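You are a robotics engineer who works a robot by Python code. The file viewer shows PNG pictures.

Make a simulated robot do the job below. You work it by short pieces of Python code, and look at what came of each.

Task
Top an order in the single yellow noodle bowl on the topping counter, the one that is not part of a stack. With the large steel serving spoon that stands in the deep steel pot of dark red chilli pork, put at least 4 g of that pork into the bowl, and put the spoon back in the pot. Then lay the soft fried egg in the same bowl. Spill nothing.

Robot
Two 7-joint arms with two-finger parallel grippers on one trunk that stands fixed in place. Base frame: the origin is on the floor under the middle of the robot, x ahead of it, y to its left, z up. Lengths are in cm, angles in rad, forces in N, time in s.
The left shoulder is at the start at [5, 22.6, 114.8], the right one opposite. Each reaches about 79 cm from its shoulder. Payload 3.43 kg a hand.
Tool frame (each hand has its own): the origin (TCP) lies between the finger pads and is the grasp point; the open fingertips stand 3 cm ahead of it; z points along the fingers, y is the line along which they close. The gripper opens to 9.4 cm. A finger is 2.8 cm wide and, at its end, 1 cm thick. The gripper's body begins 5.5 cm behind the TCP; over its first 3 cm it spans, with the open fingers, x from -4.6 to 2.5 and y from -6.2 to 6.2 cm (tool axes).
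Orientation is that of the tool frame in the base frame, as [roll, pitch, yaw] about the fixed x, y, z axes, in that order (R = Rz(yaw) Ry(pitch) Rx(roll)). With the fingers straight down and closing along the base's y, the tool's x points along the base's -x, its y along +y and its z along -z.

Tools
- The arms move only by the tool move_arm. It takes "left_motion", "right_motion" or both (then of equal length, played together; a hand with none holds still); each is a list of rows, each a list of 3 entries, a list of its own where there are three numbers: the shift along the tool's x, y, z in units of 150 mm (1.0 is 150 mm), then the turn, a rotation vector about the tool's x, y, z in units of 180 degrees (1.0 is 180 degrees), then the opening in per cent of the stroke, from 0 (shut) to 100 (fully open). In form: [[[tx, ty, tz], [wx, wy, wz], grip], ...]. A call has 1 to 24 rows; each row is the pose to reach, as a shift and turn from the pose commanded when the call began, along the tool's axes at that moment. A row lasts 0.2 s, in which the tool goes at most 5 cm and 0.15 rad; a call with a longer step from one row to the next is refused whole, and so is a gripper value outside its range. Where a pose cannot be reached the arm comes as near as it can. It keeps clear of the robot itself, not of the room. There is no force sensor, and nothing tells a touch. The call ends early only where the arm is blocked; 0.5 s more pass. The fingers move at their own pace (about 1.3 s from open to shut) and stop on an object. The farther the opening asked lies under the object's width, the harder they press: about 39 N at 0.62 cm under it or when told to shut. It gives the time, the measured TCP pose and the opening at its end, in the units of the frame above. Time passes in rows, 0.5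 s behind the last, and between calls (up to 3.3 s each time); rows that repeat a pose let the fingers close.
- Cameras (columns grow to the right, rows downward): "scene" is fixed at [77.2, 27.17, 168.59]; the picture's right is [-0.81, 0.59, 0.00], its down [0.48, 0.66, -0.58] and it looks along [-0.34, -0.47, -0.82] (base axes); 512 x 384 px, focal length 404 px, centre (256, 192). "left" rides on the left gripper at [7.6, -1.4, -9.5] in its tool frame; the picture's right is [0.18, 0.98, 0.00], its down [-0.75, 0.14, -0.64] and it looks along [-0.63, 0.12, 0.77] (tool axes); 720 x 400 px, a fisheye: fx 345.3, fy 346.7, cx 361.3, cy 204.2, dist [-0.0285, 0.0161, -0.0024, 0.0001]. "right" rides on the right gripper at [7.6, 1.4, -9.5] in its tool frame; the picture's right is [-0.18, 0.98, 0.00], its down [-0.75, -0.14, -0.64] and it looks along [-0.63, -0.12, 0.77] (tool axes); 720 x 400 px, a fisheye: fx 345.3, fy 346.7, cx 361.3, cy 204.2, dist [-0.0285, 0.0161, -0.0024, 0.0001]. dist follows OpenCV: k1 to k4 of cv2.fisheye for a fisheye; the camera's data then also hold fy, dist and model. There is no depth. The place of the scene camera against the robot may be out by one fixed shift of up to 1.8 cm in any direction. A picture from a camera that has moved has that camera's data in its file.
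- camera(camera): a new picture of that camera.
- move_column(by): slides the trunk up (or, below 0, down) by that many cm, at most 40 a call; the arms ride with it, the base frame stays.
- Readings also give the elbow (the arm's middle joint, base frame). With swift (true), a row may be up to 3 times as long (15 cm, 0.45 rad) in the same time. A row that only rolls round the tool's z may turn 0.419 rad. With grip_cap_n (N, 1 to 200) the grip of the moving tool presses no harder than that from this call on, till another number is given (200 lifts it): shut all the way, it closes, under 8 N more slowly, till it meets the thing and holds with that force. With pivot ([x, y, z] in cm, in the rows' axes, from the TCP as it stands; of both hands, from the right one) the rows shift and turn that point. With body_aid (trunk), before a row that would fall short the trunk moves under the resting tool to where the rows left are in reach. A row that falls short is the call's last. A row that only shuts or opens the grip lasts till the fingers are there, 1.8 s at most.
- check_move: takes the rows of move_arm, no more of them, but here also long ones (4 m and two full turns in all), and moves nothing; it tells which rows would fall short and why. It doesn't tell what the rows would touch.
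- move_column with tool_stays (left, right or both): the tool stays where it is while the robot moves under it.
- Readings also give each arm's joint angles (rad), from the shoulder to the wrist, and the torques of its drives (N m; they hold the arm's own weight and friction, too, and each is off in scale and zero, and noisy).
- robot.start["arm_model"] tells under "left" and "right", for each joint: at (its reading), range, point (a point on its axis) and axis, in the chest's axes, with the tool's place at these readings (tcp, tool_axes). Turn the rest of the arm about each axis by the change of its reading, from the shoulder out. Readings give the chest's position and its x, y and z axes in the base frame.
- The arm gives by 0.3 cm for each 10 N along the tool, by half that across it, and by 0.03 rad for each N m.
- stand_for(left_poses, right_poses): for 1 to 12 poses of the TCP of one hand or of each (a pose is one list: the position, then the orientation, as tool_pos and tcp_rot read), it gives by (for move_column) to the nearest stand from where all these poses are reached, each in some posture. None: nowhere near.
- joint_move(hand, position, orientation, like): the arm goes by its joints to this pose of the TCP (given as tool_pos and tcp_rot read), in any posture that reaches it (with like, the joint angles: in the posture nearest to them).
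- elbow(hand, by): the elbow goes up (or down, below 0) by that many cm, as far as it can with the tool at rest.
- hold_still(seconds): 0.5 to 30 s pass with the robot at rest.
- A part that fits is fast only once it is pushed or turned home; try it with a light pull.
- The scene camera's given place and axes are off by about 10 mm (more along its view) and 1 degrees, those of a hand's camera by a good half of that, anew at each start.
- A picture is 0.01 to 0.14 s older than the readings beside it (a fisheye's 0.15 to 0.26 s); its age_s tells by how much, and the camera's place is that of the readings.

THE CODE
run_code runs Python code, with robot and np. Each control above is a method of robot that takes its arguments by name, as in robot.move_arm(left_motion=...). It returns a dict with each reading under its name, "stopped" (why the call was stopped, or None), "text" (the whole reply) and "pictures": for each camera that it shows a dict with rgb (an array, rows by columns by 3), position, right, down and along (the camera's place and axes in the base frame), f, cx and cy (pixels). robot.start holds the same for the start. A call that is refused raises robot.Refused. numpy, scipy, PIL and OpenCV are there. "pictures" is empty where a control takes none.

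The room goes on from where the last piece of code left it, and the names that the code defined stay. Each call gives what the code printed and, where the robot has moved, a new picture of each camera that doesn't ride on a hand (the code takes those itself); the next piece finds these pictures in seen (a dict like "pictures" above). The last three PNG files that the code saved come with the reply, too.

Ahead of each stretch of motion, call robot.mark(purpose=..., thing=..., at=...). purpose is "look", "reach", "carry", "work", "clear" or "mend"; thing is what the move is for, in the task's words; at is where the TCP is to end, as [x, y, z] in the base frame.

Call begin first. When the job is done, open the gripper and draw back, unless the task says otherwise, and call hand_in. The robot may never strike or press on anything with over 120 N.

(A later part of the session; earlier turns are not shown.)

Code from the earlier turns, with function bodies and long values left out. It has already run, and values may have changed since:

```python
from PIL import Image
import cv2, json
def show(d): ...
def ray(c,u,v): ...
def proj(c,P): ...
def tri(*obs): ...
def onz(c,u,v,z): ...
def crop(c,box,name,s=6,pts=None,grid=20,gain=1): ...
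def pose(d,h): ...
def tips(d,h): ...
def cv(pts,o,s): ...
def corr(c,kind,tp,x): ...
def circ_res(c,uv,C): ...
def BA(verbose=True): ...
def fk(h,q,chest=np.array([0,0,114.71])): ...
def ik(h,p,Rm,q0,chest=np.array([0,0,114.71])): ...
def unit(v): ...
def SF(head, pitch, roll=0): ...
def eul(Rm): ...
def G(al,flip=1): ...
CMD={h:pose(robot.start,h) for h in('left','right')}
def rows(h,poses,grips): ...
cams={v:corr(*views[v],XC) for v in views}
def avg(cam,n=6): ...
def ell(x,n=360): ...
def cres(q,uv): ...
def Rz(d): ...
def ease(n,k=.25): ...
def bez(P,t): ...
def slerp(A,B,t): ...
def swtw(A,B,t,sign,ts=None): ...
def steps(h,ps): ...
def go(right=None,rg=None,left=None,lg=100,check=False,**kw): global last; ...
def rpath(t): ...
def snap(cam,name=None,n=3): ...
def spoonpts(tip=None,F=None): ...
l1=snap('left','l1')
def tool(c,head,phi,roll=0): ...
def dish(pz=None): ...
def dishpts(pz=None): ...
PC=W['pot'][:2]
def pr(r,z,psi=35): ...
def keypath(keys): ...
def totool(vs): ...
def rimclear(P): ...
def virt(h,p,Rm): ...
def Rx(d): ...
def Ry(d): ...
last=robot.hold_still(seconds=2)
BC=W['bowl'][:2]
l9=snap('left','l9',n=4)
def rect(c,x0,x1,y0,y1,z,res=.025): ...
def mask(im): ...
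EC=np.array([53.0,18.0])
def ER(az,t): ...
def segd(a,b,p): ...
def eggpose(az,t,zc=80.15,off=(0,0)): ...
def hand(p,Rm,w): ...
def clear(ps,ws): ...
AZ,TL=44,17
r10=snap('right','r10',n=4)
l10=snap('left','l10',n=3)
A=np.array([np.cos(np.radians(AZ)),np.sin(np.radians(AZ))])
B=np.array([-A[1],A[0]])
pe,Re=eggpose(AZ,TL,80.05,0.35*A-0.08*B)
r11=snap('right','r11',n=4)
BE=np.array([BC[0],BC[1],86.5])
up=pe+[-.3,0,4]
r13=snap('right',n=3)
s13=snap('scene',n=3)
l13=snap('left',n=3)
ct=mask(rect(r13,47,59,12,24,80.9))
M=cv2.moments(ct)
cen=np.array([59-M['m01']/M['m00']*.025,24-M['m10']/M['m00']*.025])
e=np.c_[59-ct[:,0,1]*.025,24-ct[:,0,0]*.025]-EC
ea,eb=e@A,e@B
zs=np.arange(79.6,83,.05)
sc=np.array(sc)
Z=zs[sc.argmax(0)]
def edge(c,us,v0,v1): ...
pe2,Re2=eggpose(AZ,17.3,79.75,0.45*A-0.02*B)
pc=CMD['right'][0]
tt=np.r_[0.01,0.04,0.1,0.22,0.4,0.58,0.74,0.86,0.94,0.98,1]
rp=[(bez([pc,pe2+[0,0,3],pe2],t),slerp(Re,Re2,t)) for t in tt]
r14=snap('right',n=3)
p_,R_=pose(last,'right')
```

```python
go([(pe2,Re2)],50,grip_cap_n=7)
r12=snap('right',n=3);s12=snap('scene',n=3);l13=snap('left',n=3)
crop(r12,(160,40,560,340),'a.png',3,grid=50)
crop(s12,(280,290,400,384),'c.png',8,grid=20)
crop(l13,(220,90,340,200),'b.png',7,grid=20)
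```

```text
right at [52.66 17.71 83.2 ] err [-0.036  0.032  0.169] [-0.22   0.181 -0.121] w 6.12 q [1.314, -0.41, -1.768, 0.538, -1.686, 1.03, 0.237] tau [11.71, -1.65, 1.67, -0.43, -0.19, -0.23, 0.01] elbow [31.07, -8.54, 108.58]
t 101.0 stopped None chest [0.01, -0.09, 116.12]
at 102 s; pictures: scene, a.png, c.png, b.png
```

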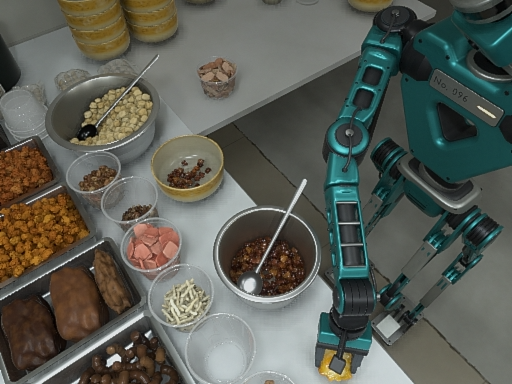

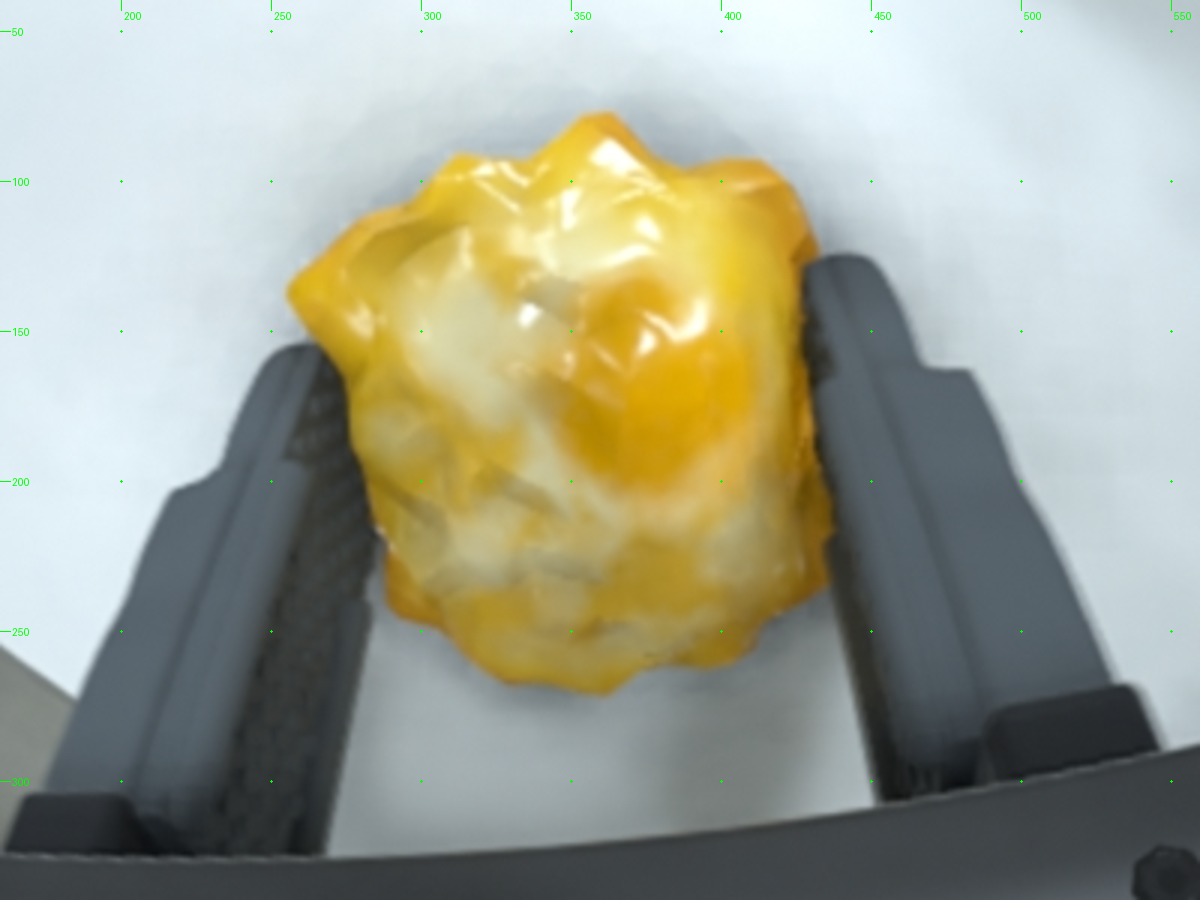

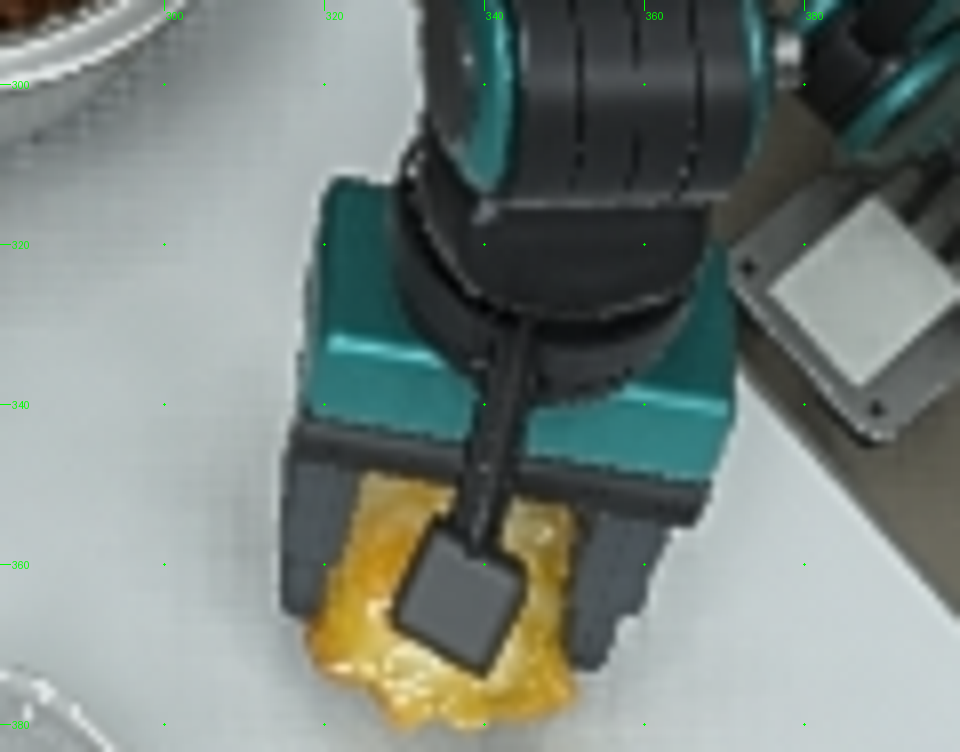

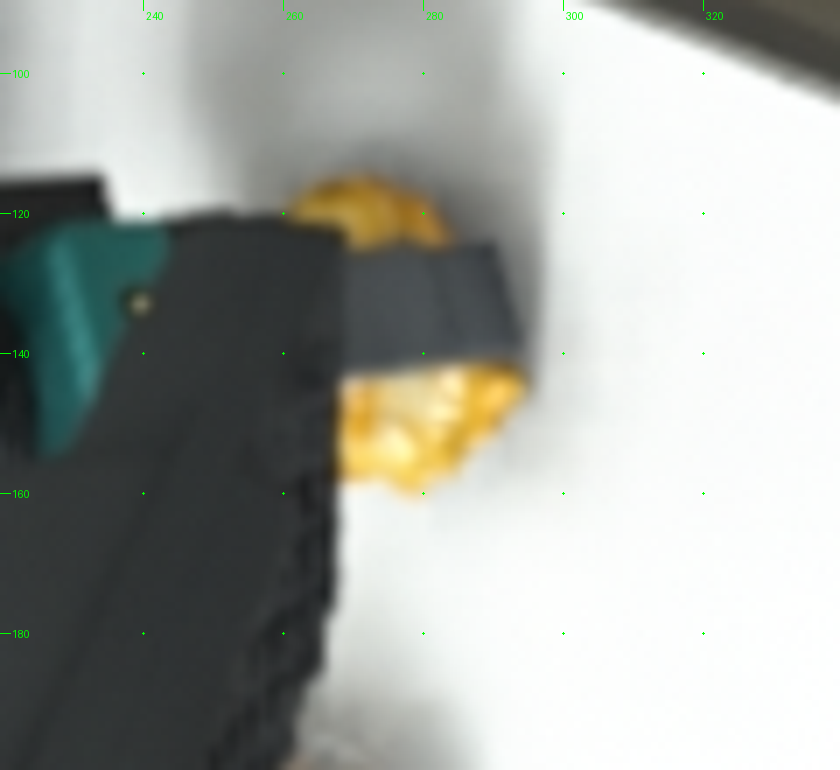

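```python
robot.mark(purpose='carry',thing='soft fried egg to the yellow noodle bowl',at=BE.tolist())
up=pe2+[-.2,0,3]
go([(pe2+(up-pe2)*t,Re2) for t in [.03,.07,.13,.22,.36,.55,.75,.92,1]],50)
r13=snap('right',n=3);s13=snap('scene',n=3);l13=snap('left',n=3)
crop(r13,(160,40,560,340),'a.png',3,grid=50)
crop(s13,(280,290,400,384),'c.png',8,grid=20)
crop(l13,(220,90,340,200),'b.png',7,grid=20)
```

```text
right at [52.47 17.72 86.18] err [-0.026  0.042  0.149] [-0.18   0.061 -0.024] w 5.28 q [1.384, -0.361, -1.756, 0.665, -1.682, 1.073, 0.309] tau [14.9, -1.39, 3.63, 0.22, -0.07, -0.2, 0.09] elbow [32.41, -9.86, 110.39]
t 103.8 stopped None chest [0.07, -0.08, 116.12]
at 104 s; pictures: scene, a.png, c.png, b.png
```

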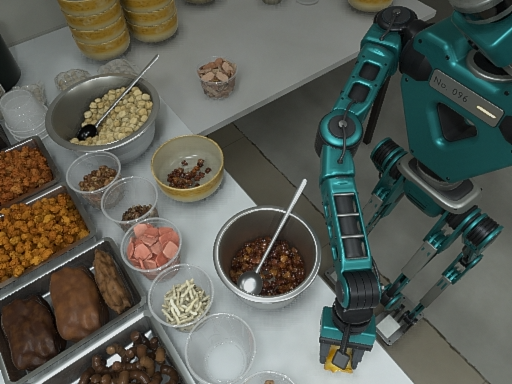

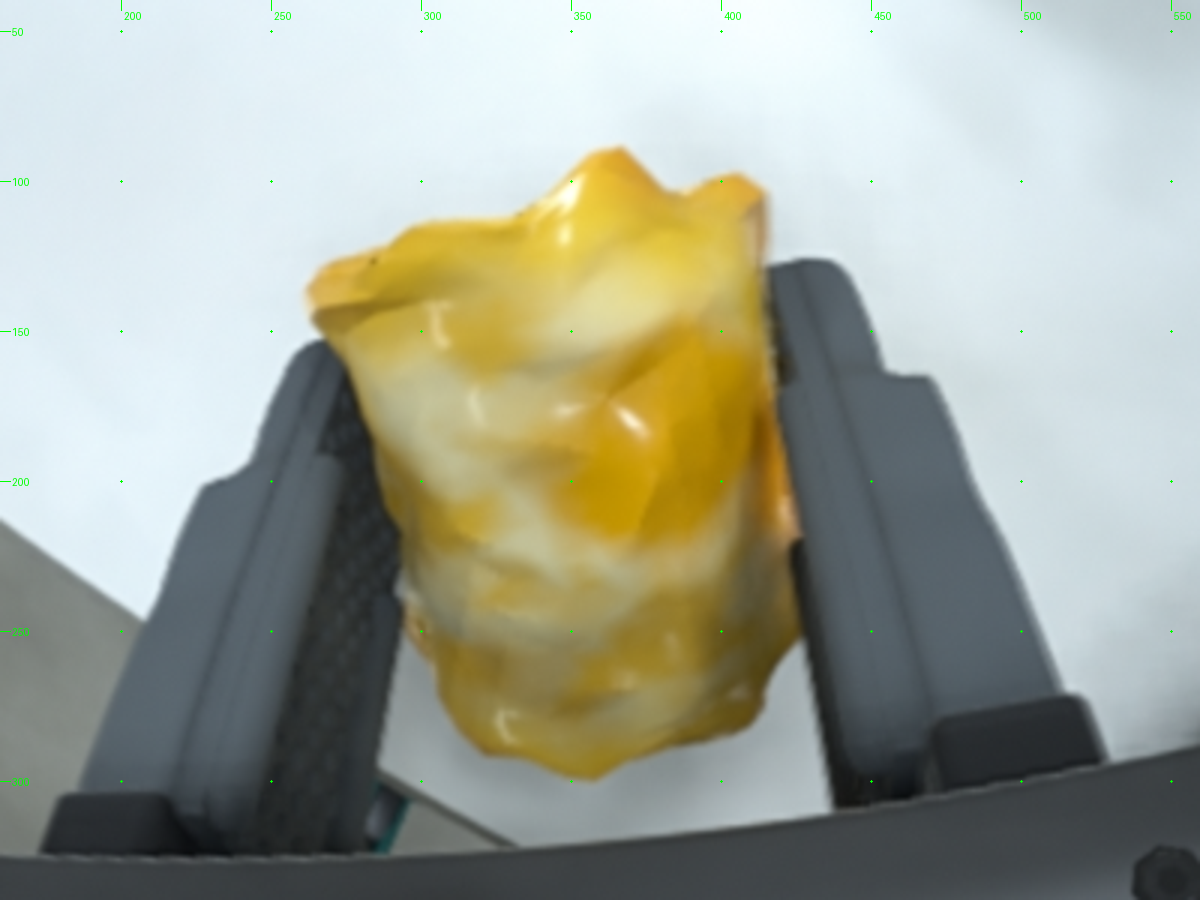

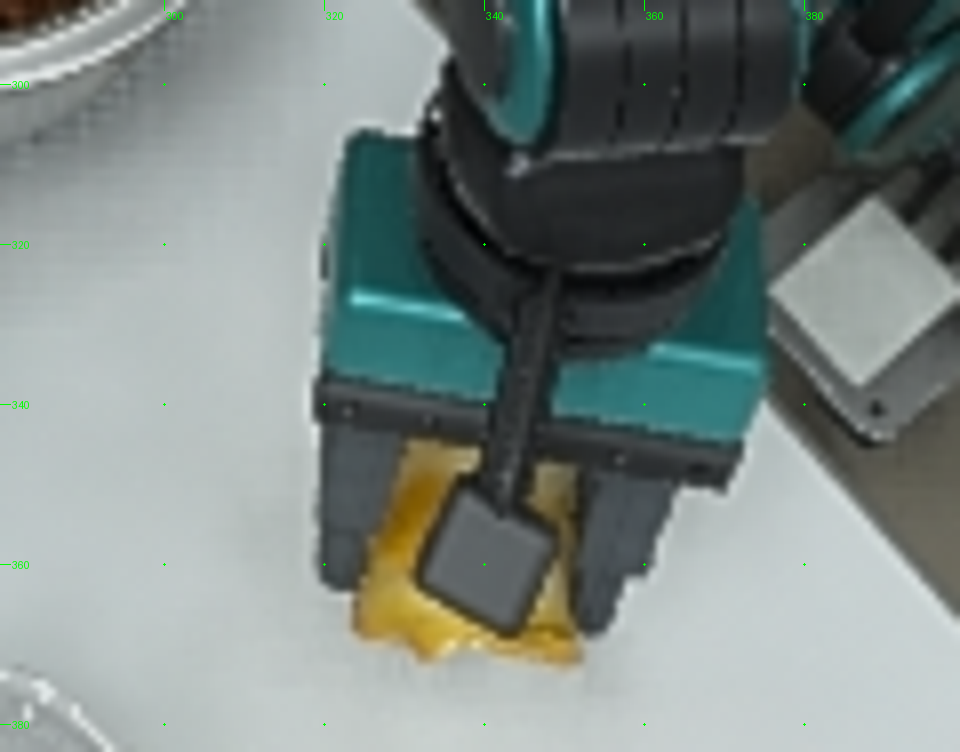

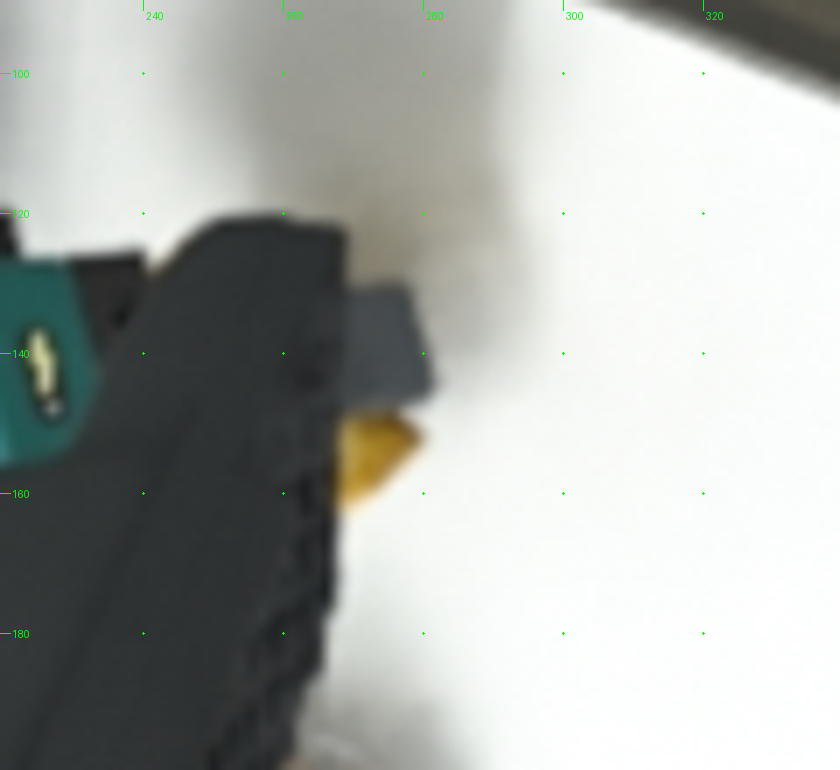

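```python
AZB,TLB=0,13
Rb=ER(AZB,TLB);pb=np.r_[BC,92.5]-3*Rb[:,2]
pc,Rc=CMD['right']
ks=ease(24,.3)
rp=[(bez([pc,pc+[0,1,17],[53,8,106],[53,-30,104],pb+[0,0,7],pb],k),slerp(Rc,Rb,np.clip((k-.1)/.8,0,1))) for k in ks]
print(clear(rp,[5.3]*24));print(np.round([p for p,_ in rp[::2]],1));go(rp,50,check=True)
egg_low=[np.hypot(max(np.linalg.norm((p+3*Rm[:,2])[:2]-PC)-11.4-4.5,0),max((p+3*Rm[:,2])[2]-1-92.85,0)) for p,Rm in rp];print(np.round(egg_low,1))
```

```text
[[17.2 17.6 18.1 18.7 19.2 19.3 18.8 17.6 15.1 12.7 11.4 10.1 10.4 13.  15.6 18.3 20.6 22.2 23.1 23.6 23.8 23.9 23.9 23.8]
 [ 2.9  3.2  3.5  3.9  5.2  6.5  5.   4.2  5.5  6.5  7.   7.3  7.2  7.2  9.4 12.5 15.4 17.6 18.8 19.4 19.6 19.4 19.2 19.2]
 [40.3 40.4 40.6 40.8 40.7 40.  38.6 36.2 33.1 29.6 25.4 20.4 15.8 12.3 10.4  9.9  8.7  8.   7.7  7.3  6.9  6.6  6.4  6.3]]
[[ 52.5  17.7  86.4]
 [ 52.5  17.7  89. ]
 [ 52.5  16.8  93.4]
 [ 52.6  13.1  98.2]
 [ 52.7   5.3 101.6]
 [ 52.7  -5.3 103.2]
 [ 52.6 -16.8 103.3]
 [ 52.3 -27.5 102.4]
 [ 52.  -35.6 100.7]
 [ 51.8 -39.5  98.5]
 [ 51.7 -40.7  96.7]
 [ 51.7 -40.8  95.6]]
[('right', array([5.788, 0.057]))] every row is in reach
[ 8.3  8.3  8.3  8.   7.4  6.   3.9  3.5  4.9  5.9  6.4  6.7  6.6  6.3  8.  11.2 14.3 16.5 17.9 18.6 18.9 19.1 19.1 19.1]
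at 104 s; pictures: scene
```

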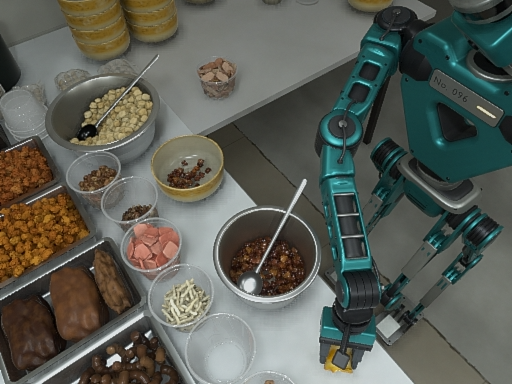

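```python
CP=[pc,pc+[0,1,17],[53,8,105],[53,-30,103],pb+[0,0,6],pb]
kk=np.linspace(0,1,400);PP=np.array([bez(CP,k) for k in kk]);sl=np.r_[0,np.cumsum(np.linalg.norm(np.diff(PP,axis=0),axis=1))]
fr=ease(24,.27);ks=np.interp(fr*sl[-1],sl,kk)
rp=[(bez(CP,k),slerp(Rc,Rb,np.clip((f-.08)/.85,0,1))) for k,f in zip(ks,fr)]
print(sl[-1],steps('right',rp),clear(rp,[5.3]*24).min(1))
robot.mark(purpose='carry',thing='soft fried egg to the yellow noodle bowl',at=BE.tolist())
go(rp,50)
r15=snap('right',n=3);s15=snap('scene',n=3)
a_=np.linspace(0,2*np.pi,48);BR=np.c_[BC[0]+9.28*np.cos(a_),BC[1]+9.28*np.sin(a_),np.full(48,88.79)]
crop(r15,(0,0,720,400),'a.png',2,grid=50,pts=BR)
crop(s15,(120,70,270,230),'c.png',7,grid=20,pts=BR)
```

```text
70.6012173354337 (np.float64(4.029647389794988), 0.05180111045525232) [9.4 2.9 6.3]
right at [ 51.6  -40.78  95.4 ] err [-0.081  0.037 -0.023] [ 0.145 -0.063  0.205] w 4.54 q [1.667, 1.145, -1.761, 1.511, -1.606, 1.257, 0.375] tau [11.31, -0.89, 6.11, -0.27, -0.17, -0.27, 0.13] elbow [19.23, -49.72, 116.66]
t 109.4 stopped None chest [0.01, 0.11, 115.78]
at 109 s; pictures: scene, a.png, c.png
```

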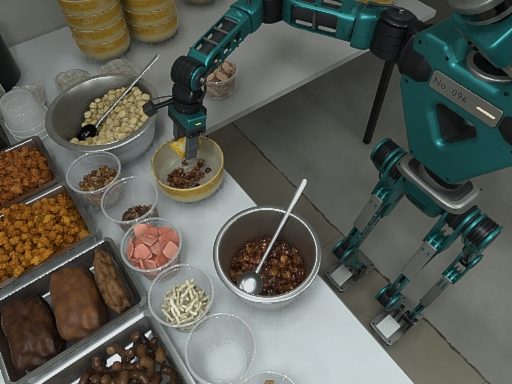

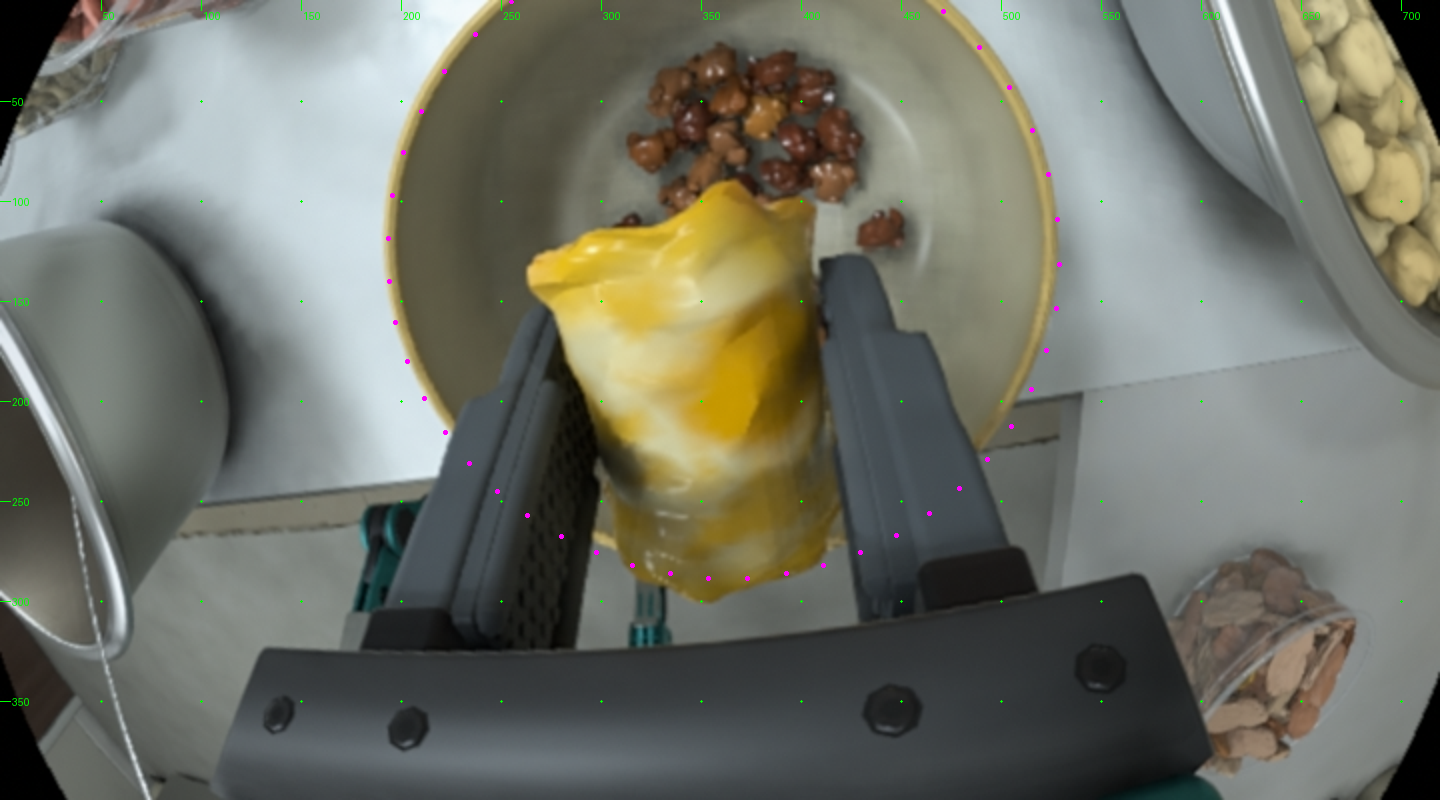

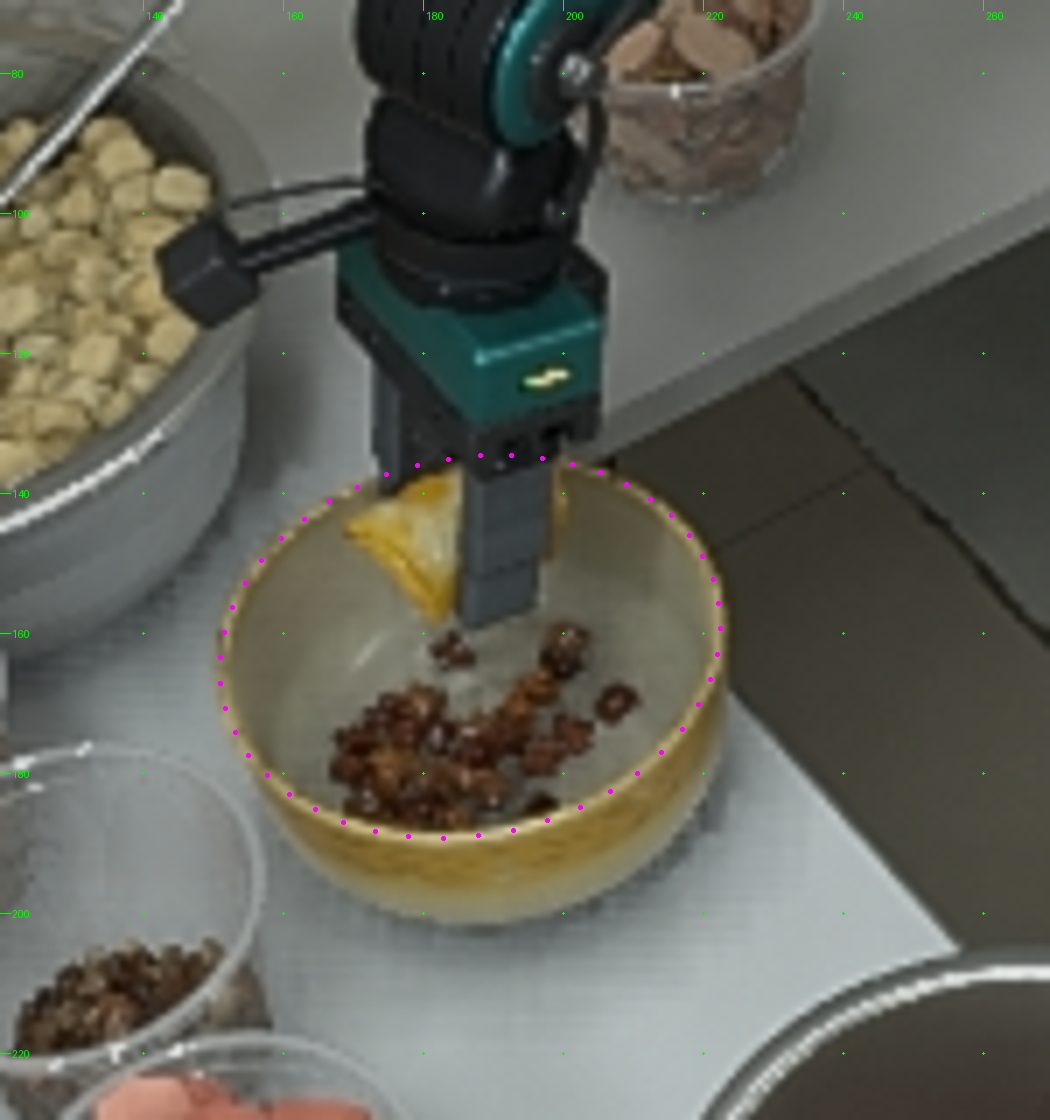

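```python
print('piece',tri((r15,440,113.5),(s15,184,162.5)),tri((r15,382,58),(s15,175.5,179)))
Rf=ER(0,11);pf=np.r_[BC+[.3,0],83.15]-3*Rf[:,2]
pc,Rc=CMD['right']
rp=[(pc+(pf-pc)*t,slerp(Rc,Rf,t)) for t in ease(10,.35)]
print(clear([(pf,Rf)],[9.4]).ravel(),'lowest',hand(pf,Rf,9.4)[:,2].min())
robot.mark(purpose='carry',thing='lay the soft fried egg in the yellow noodle bowl',at=pf.tolist())
go(rp+[(pf,Rf)]*8,[50]*10+[55,62,69,76,83,90,96,100])
r16=snap('right',n=3);s16=snap('scene',n=3)
crop(r16,(0,0,720,400),'a.png',2,grid=50)
crop(s16,(120,70,270,230),'c.png',7,grid=20,pts=BR)
```

```text
piece (array([ 51.664, -46.201,  82.083]), [0.32, 0.32]) (array([ 56.22 , -42.775,  81.8  ]), [0.14, 0.14])
[23.8 17.3  1.9] lowest 82.88286740647285
right at [ 52.17 -40.84  86.17] err [ 0.086 -0.023  0.075] [0.033 0.286 0.236] w 9.4 q [1.477, 1.054, -1.81, 1.384, -1.627, 1.068, 0.358] tau [12.24, 0.57, 5.51, -0.57, -0.11, -0.08, 0.14] elbow [21.64, -47.69, 114.11]
t 113.5 stopped None chest [0.15, 0.03, 116.21]
at 115 s; pictures: scene, a.png, c.png
```

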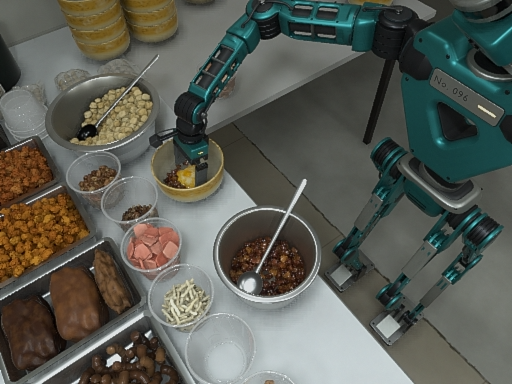

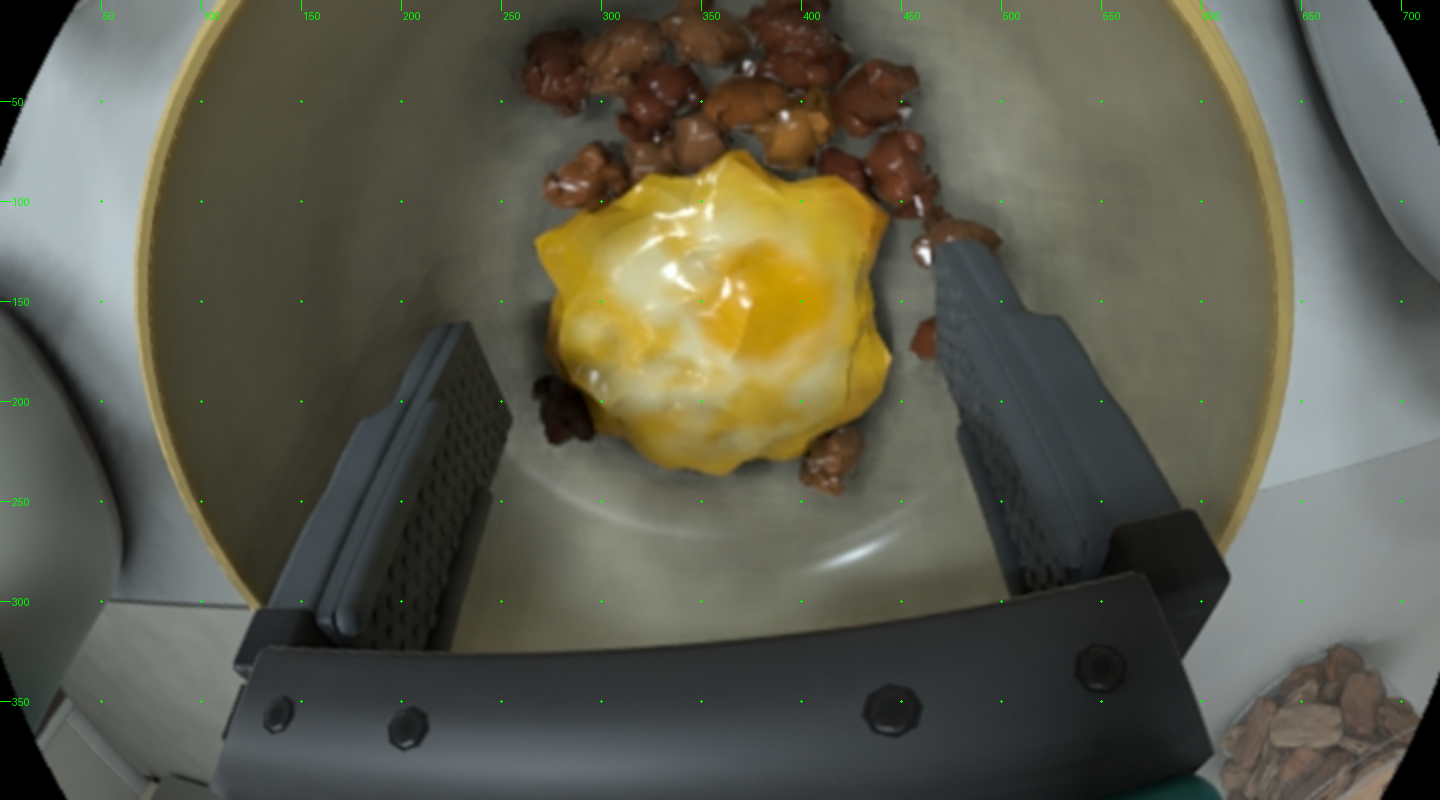

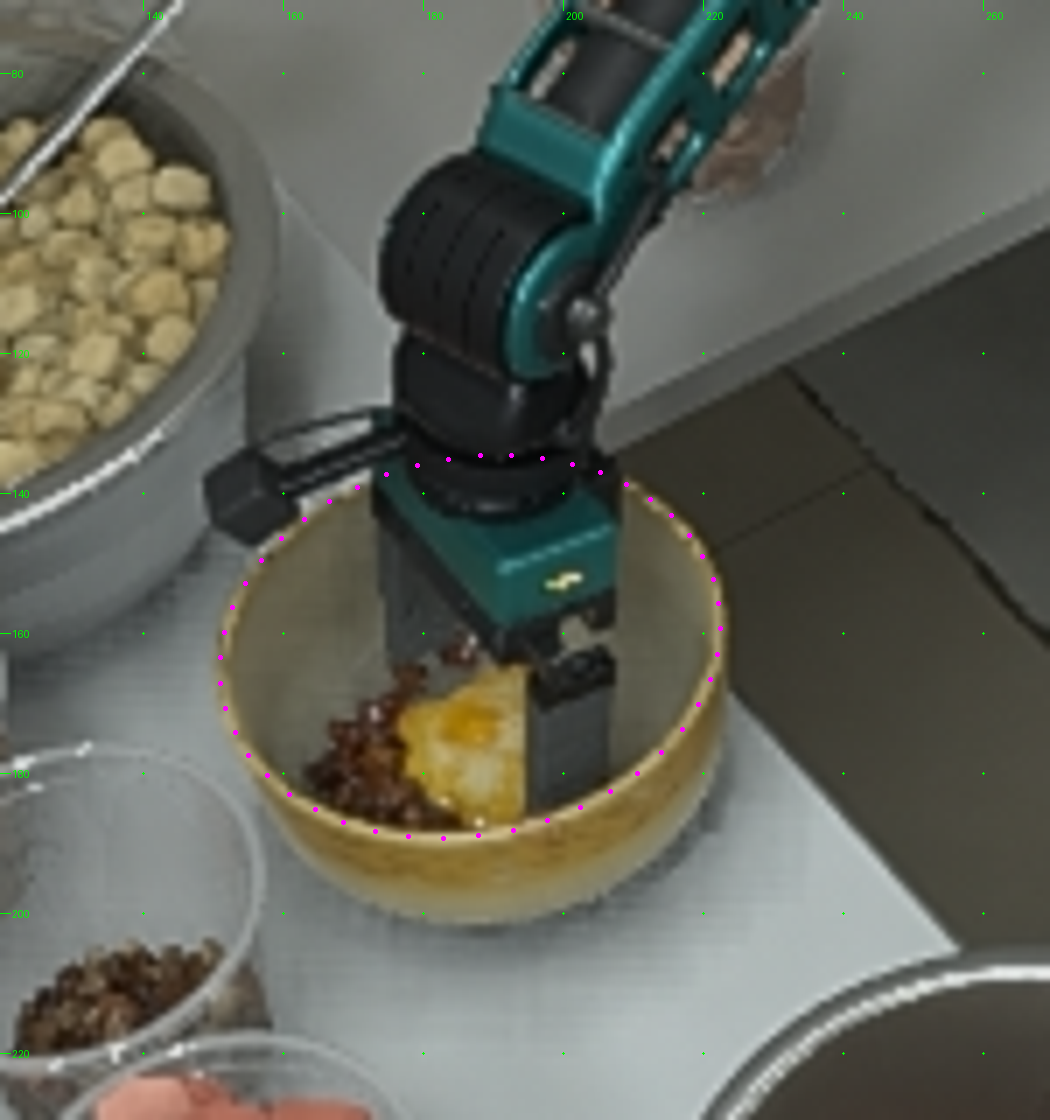

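```python
pc,Rc=CMD['right'];pz=np.array([40,-39,110.])
rp=[(bez([pc,pc+[-1,0,14],pc+[-3,0,22],pz],t),Rc) for t in ease(11,.3)]
print(steps('right',rp),clear(rp,[9.4]*11).min(1))
robot.mark(purpose='clear',thing='yellow noodle bowl',at=pz.tolist())
go(rp,100)
r17=snap('right',n=3);s17=snap('scene',n=6);l17=snap('left',n=3)
Image.fromarray(s17['rgb']).resize((1536,1152),Image.LANCZOS).save('a.png')
d=np.abs(s17['rgb'].astype(float)-cams['s0']['rgb'].astype(float)).max(2)
Image.fromarray(np.clip(d*4,0,255).astype(np.uint8)).resize((1024,768)).save('b.png')
Image.fromarray(np.vstack([r17['rgb'],l17['rgb']])).resize((1080,1200),Image.LANCZOS).save('c.png')
```

```text
(np.float64(4.324618978293092), 0.0) [22.6 17.3  2.6]
right at [ 40.06 -39.05 110.07] err [ 0.06 -0.05  0.07] [-0.033 -0.058  0.165] w 9.4 q [1.969, 1.389, -1.585, 1.918, -1.473, 1.735, 0.536] tau [8.04, -3.92, 5.26, -1.39, -0.03, -0.07, 0.02] elbow [12.14, -52.35, 118.84]
t 117.4 stopped None chest [0.02, 0.11, 116.06]
at 117 s; pictures: scene, a.png, b.png, c.png
```

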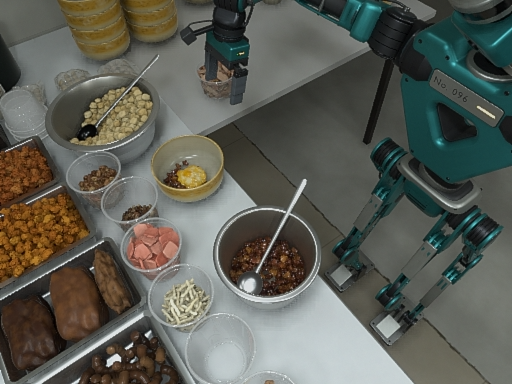

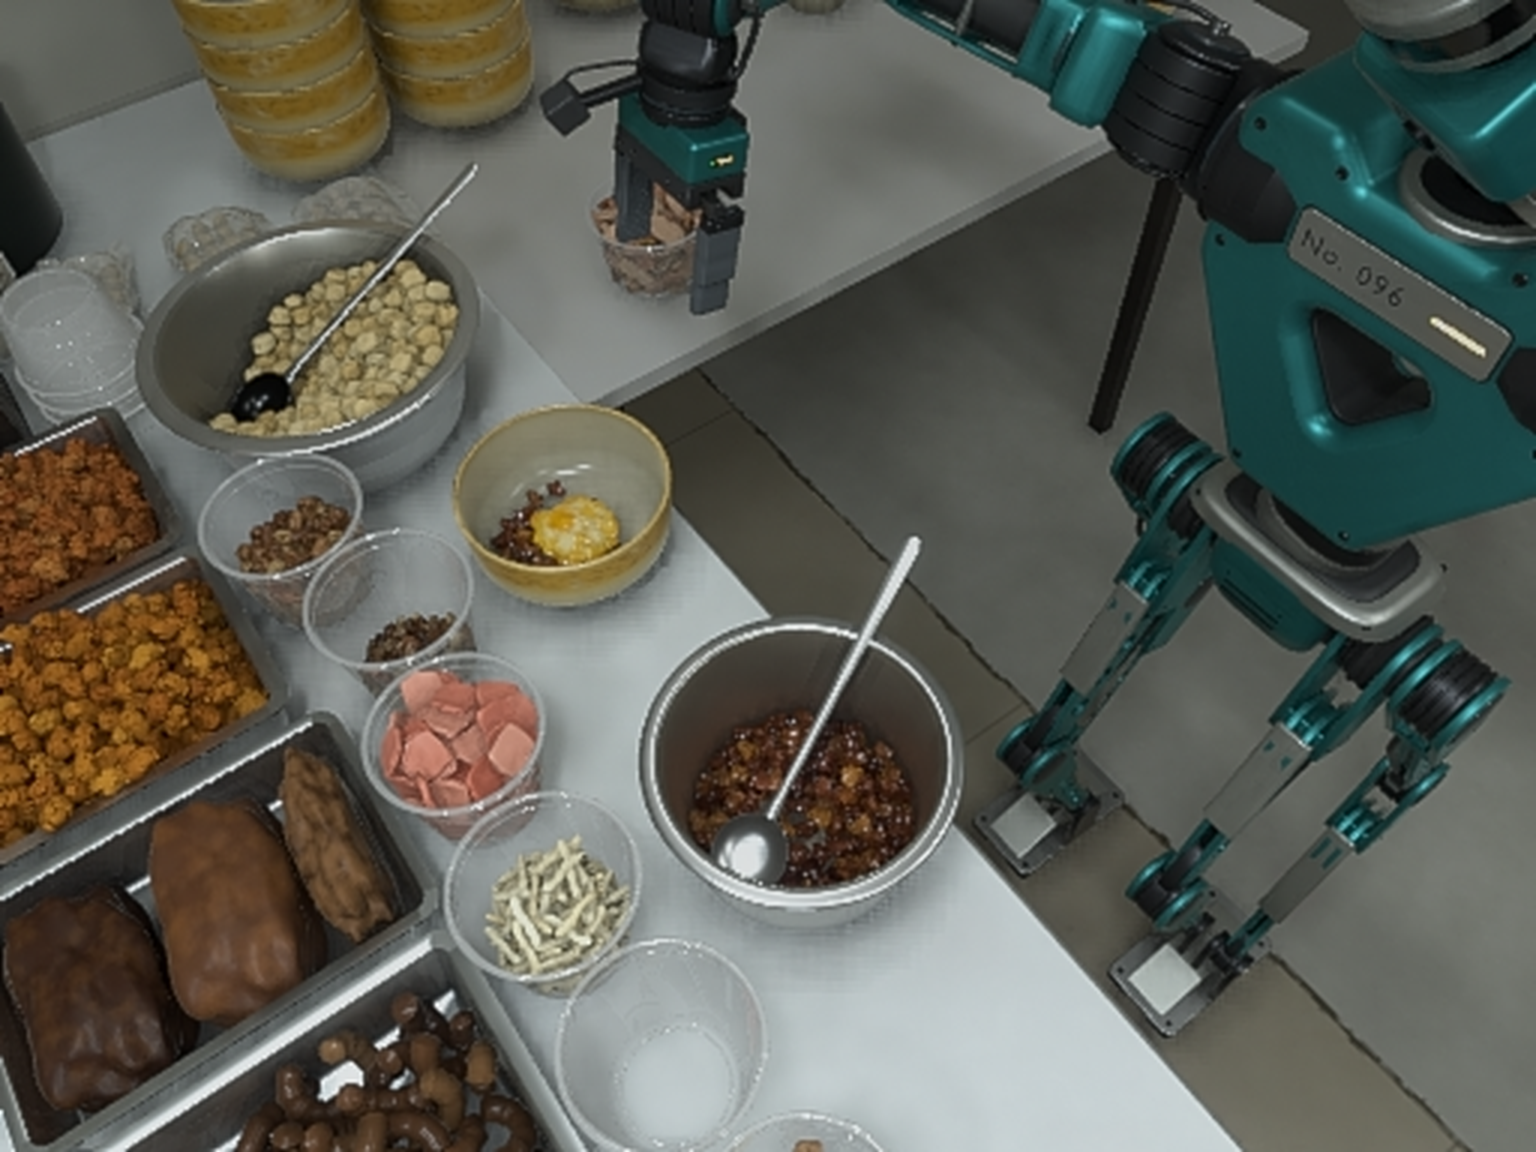

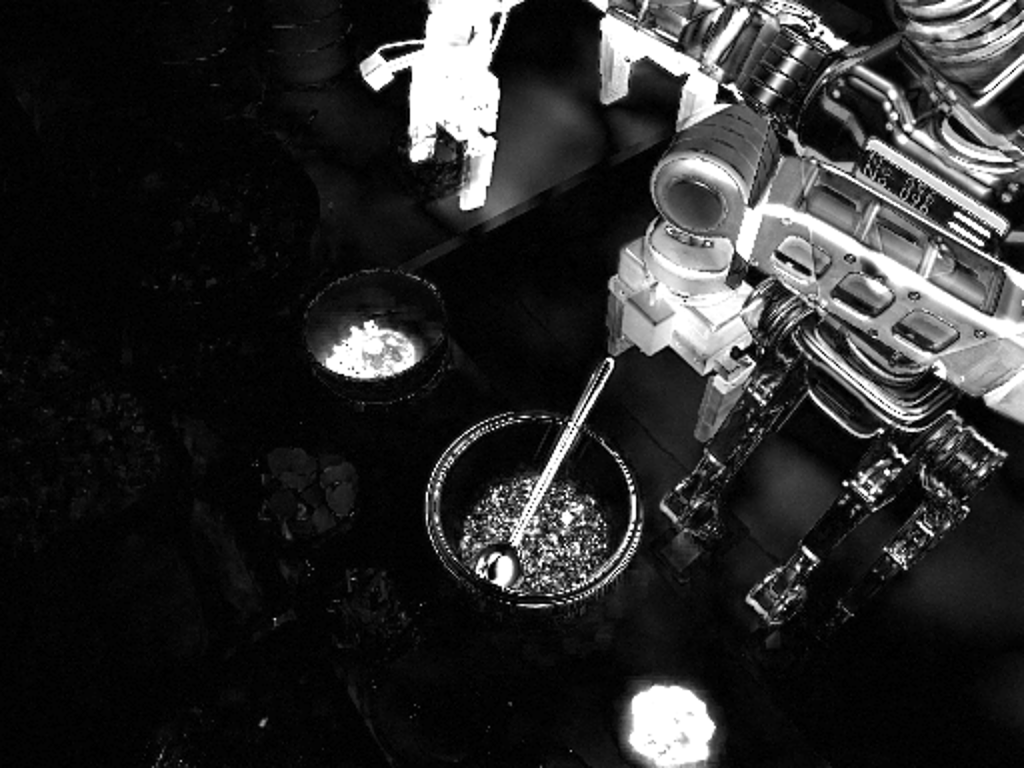

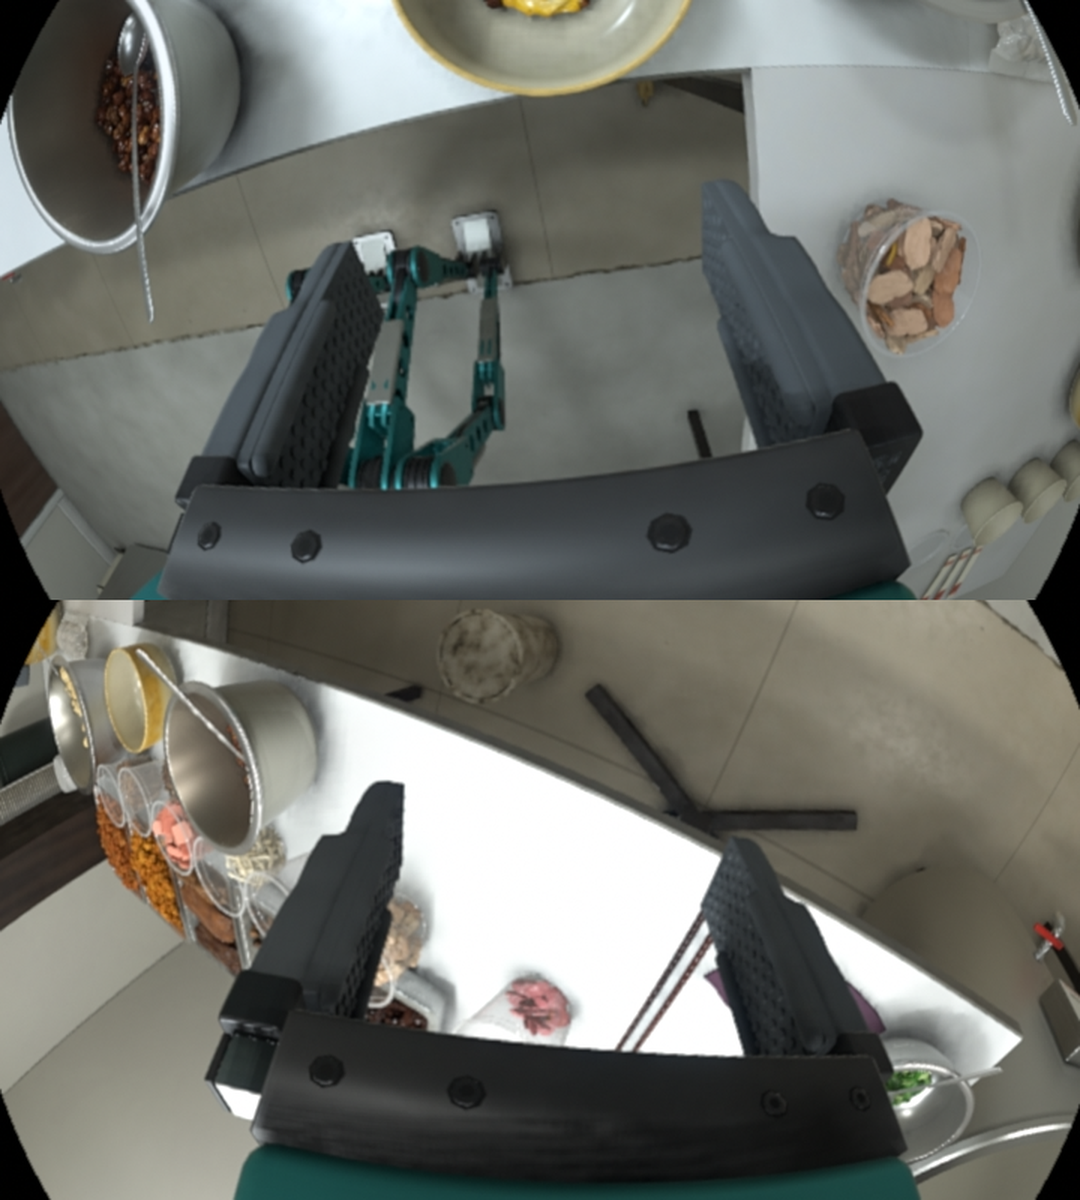

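Request:
hand_in()

```text
Handed in.
```

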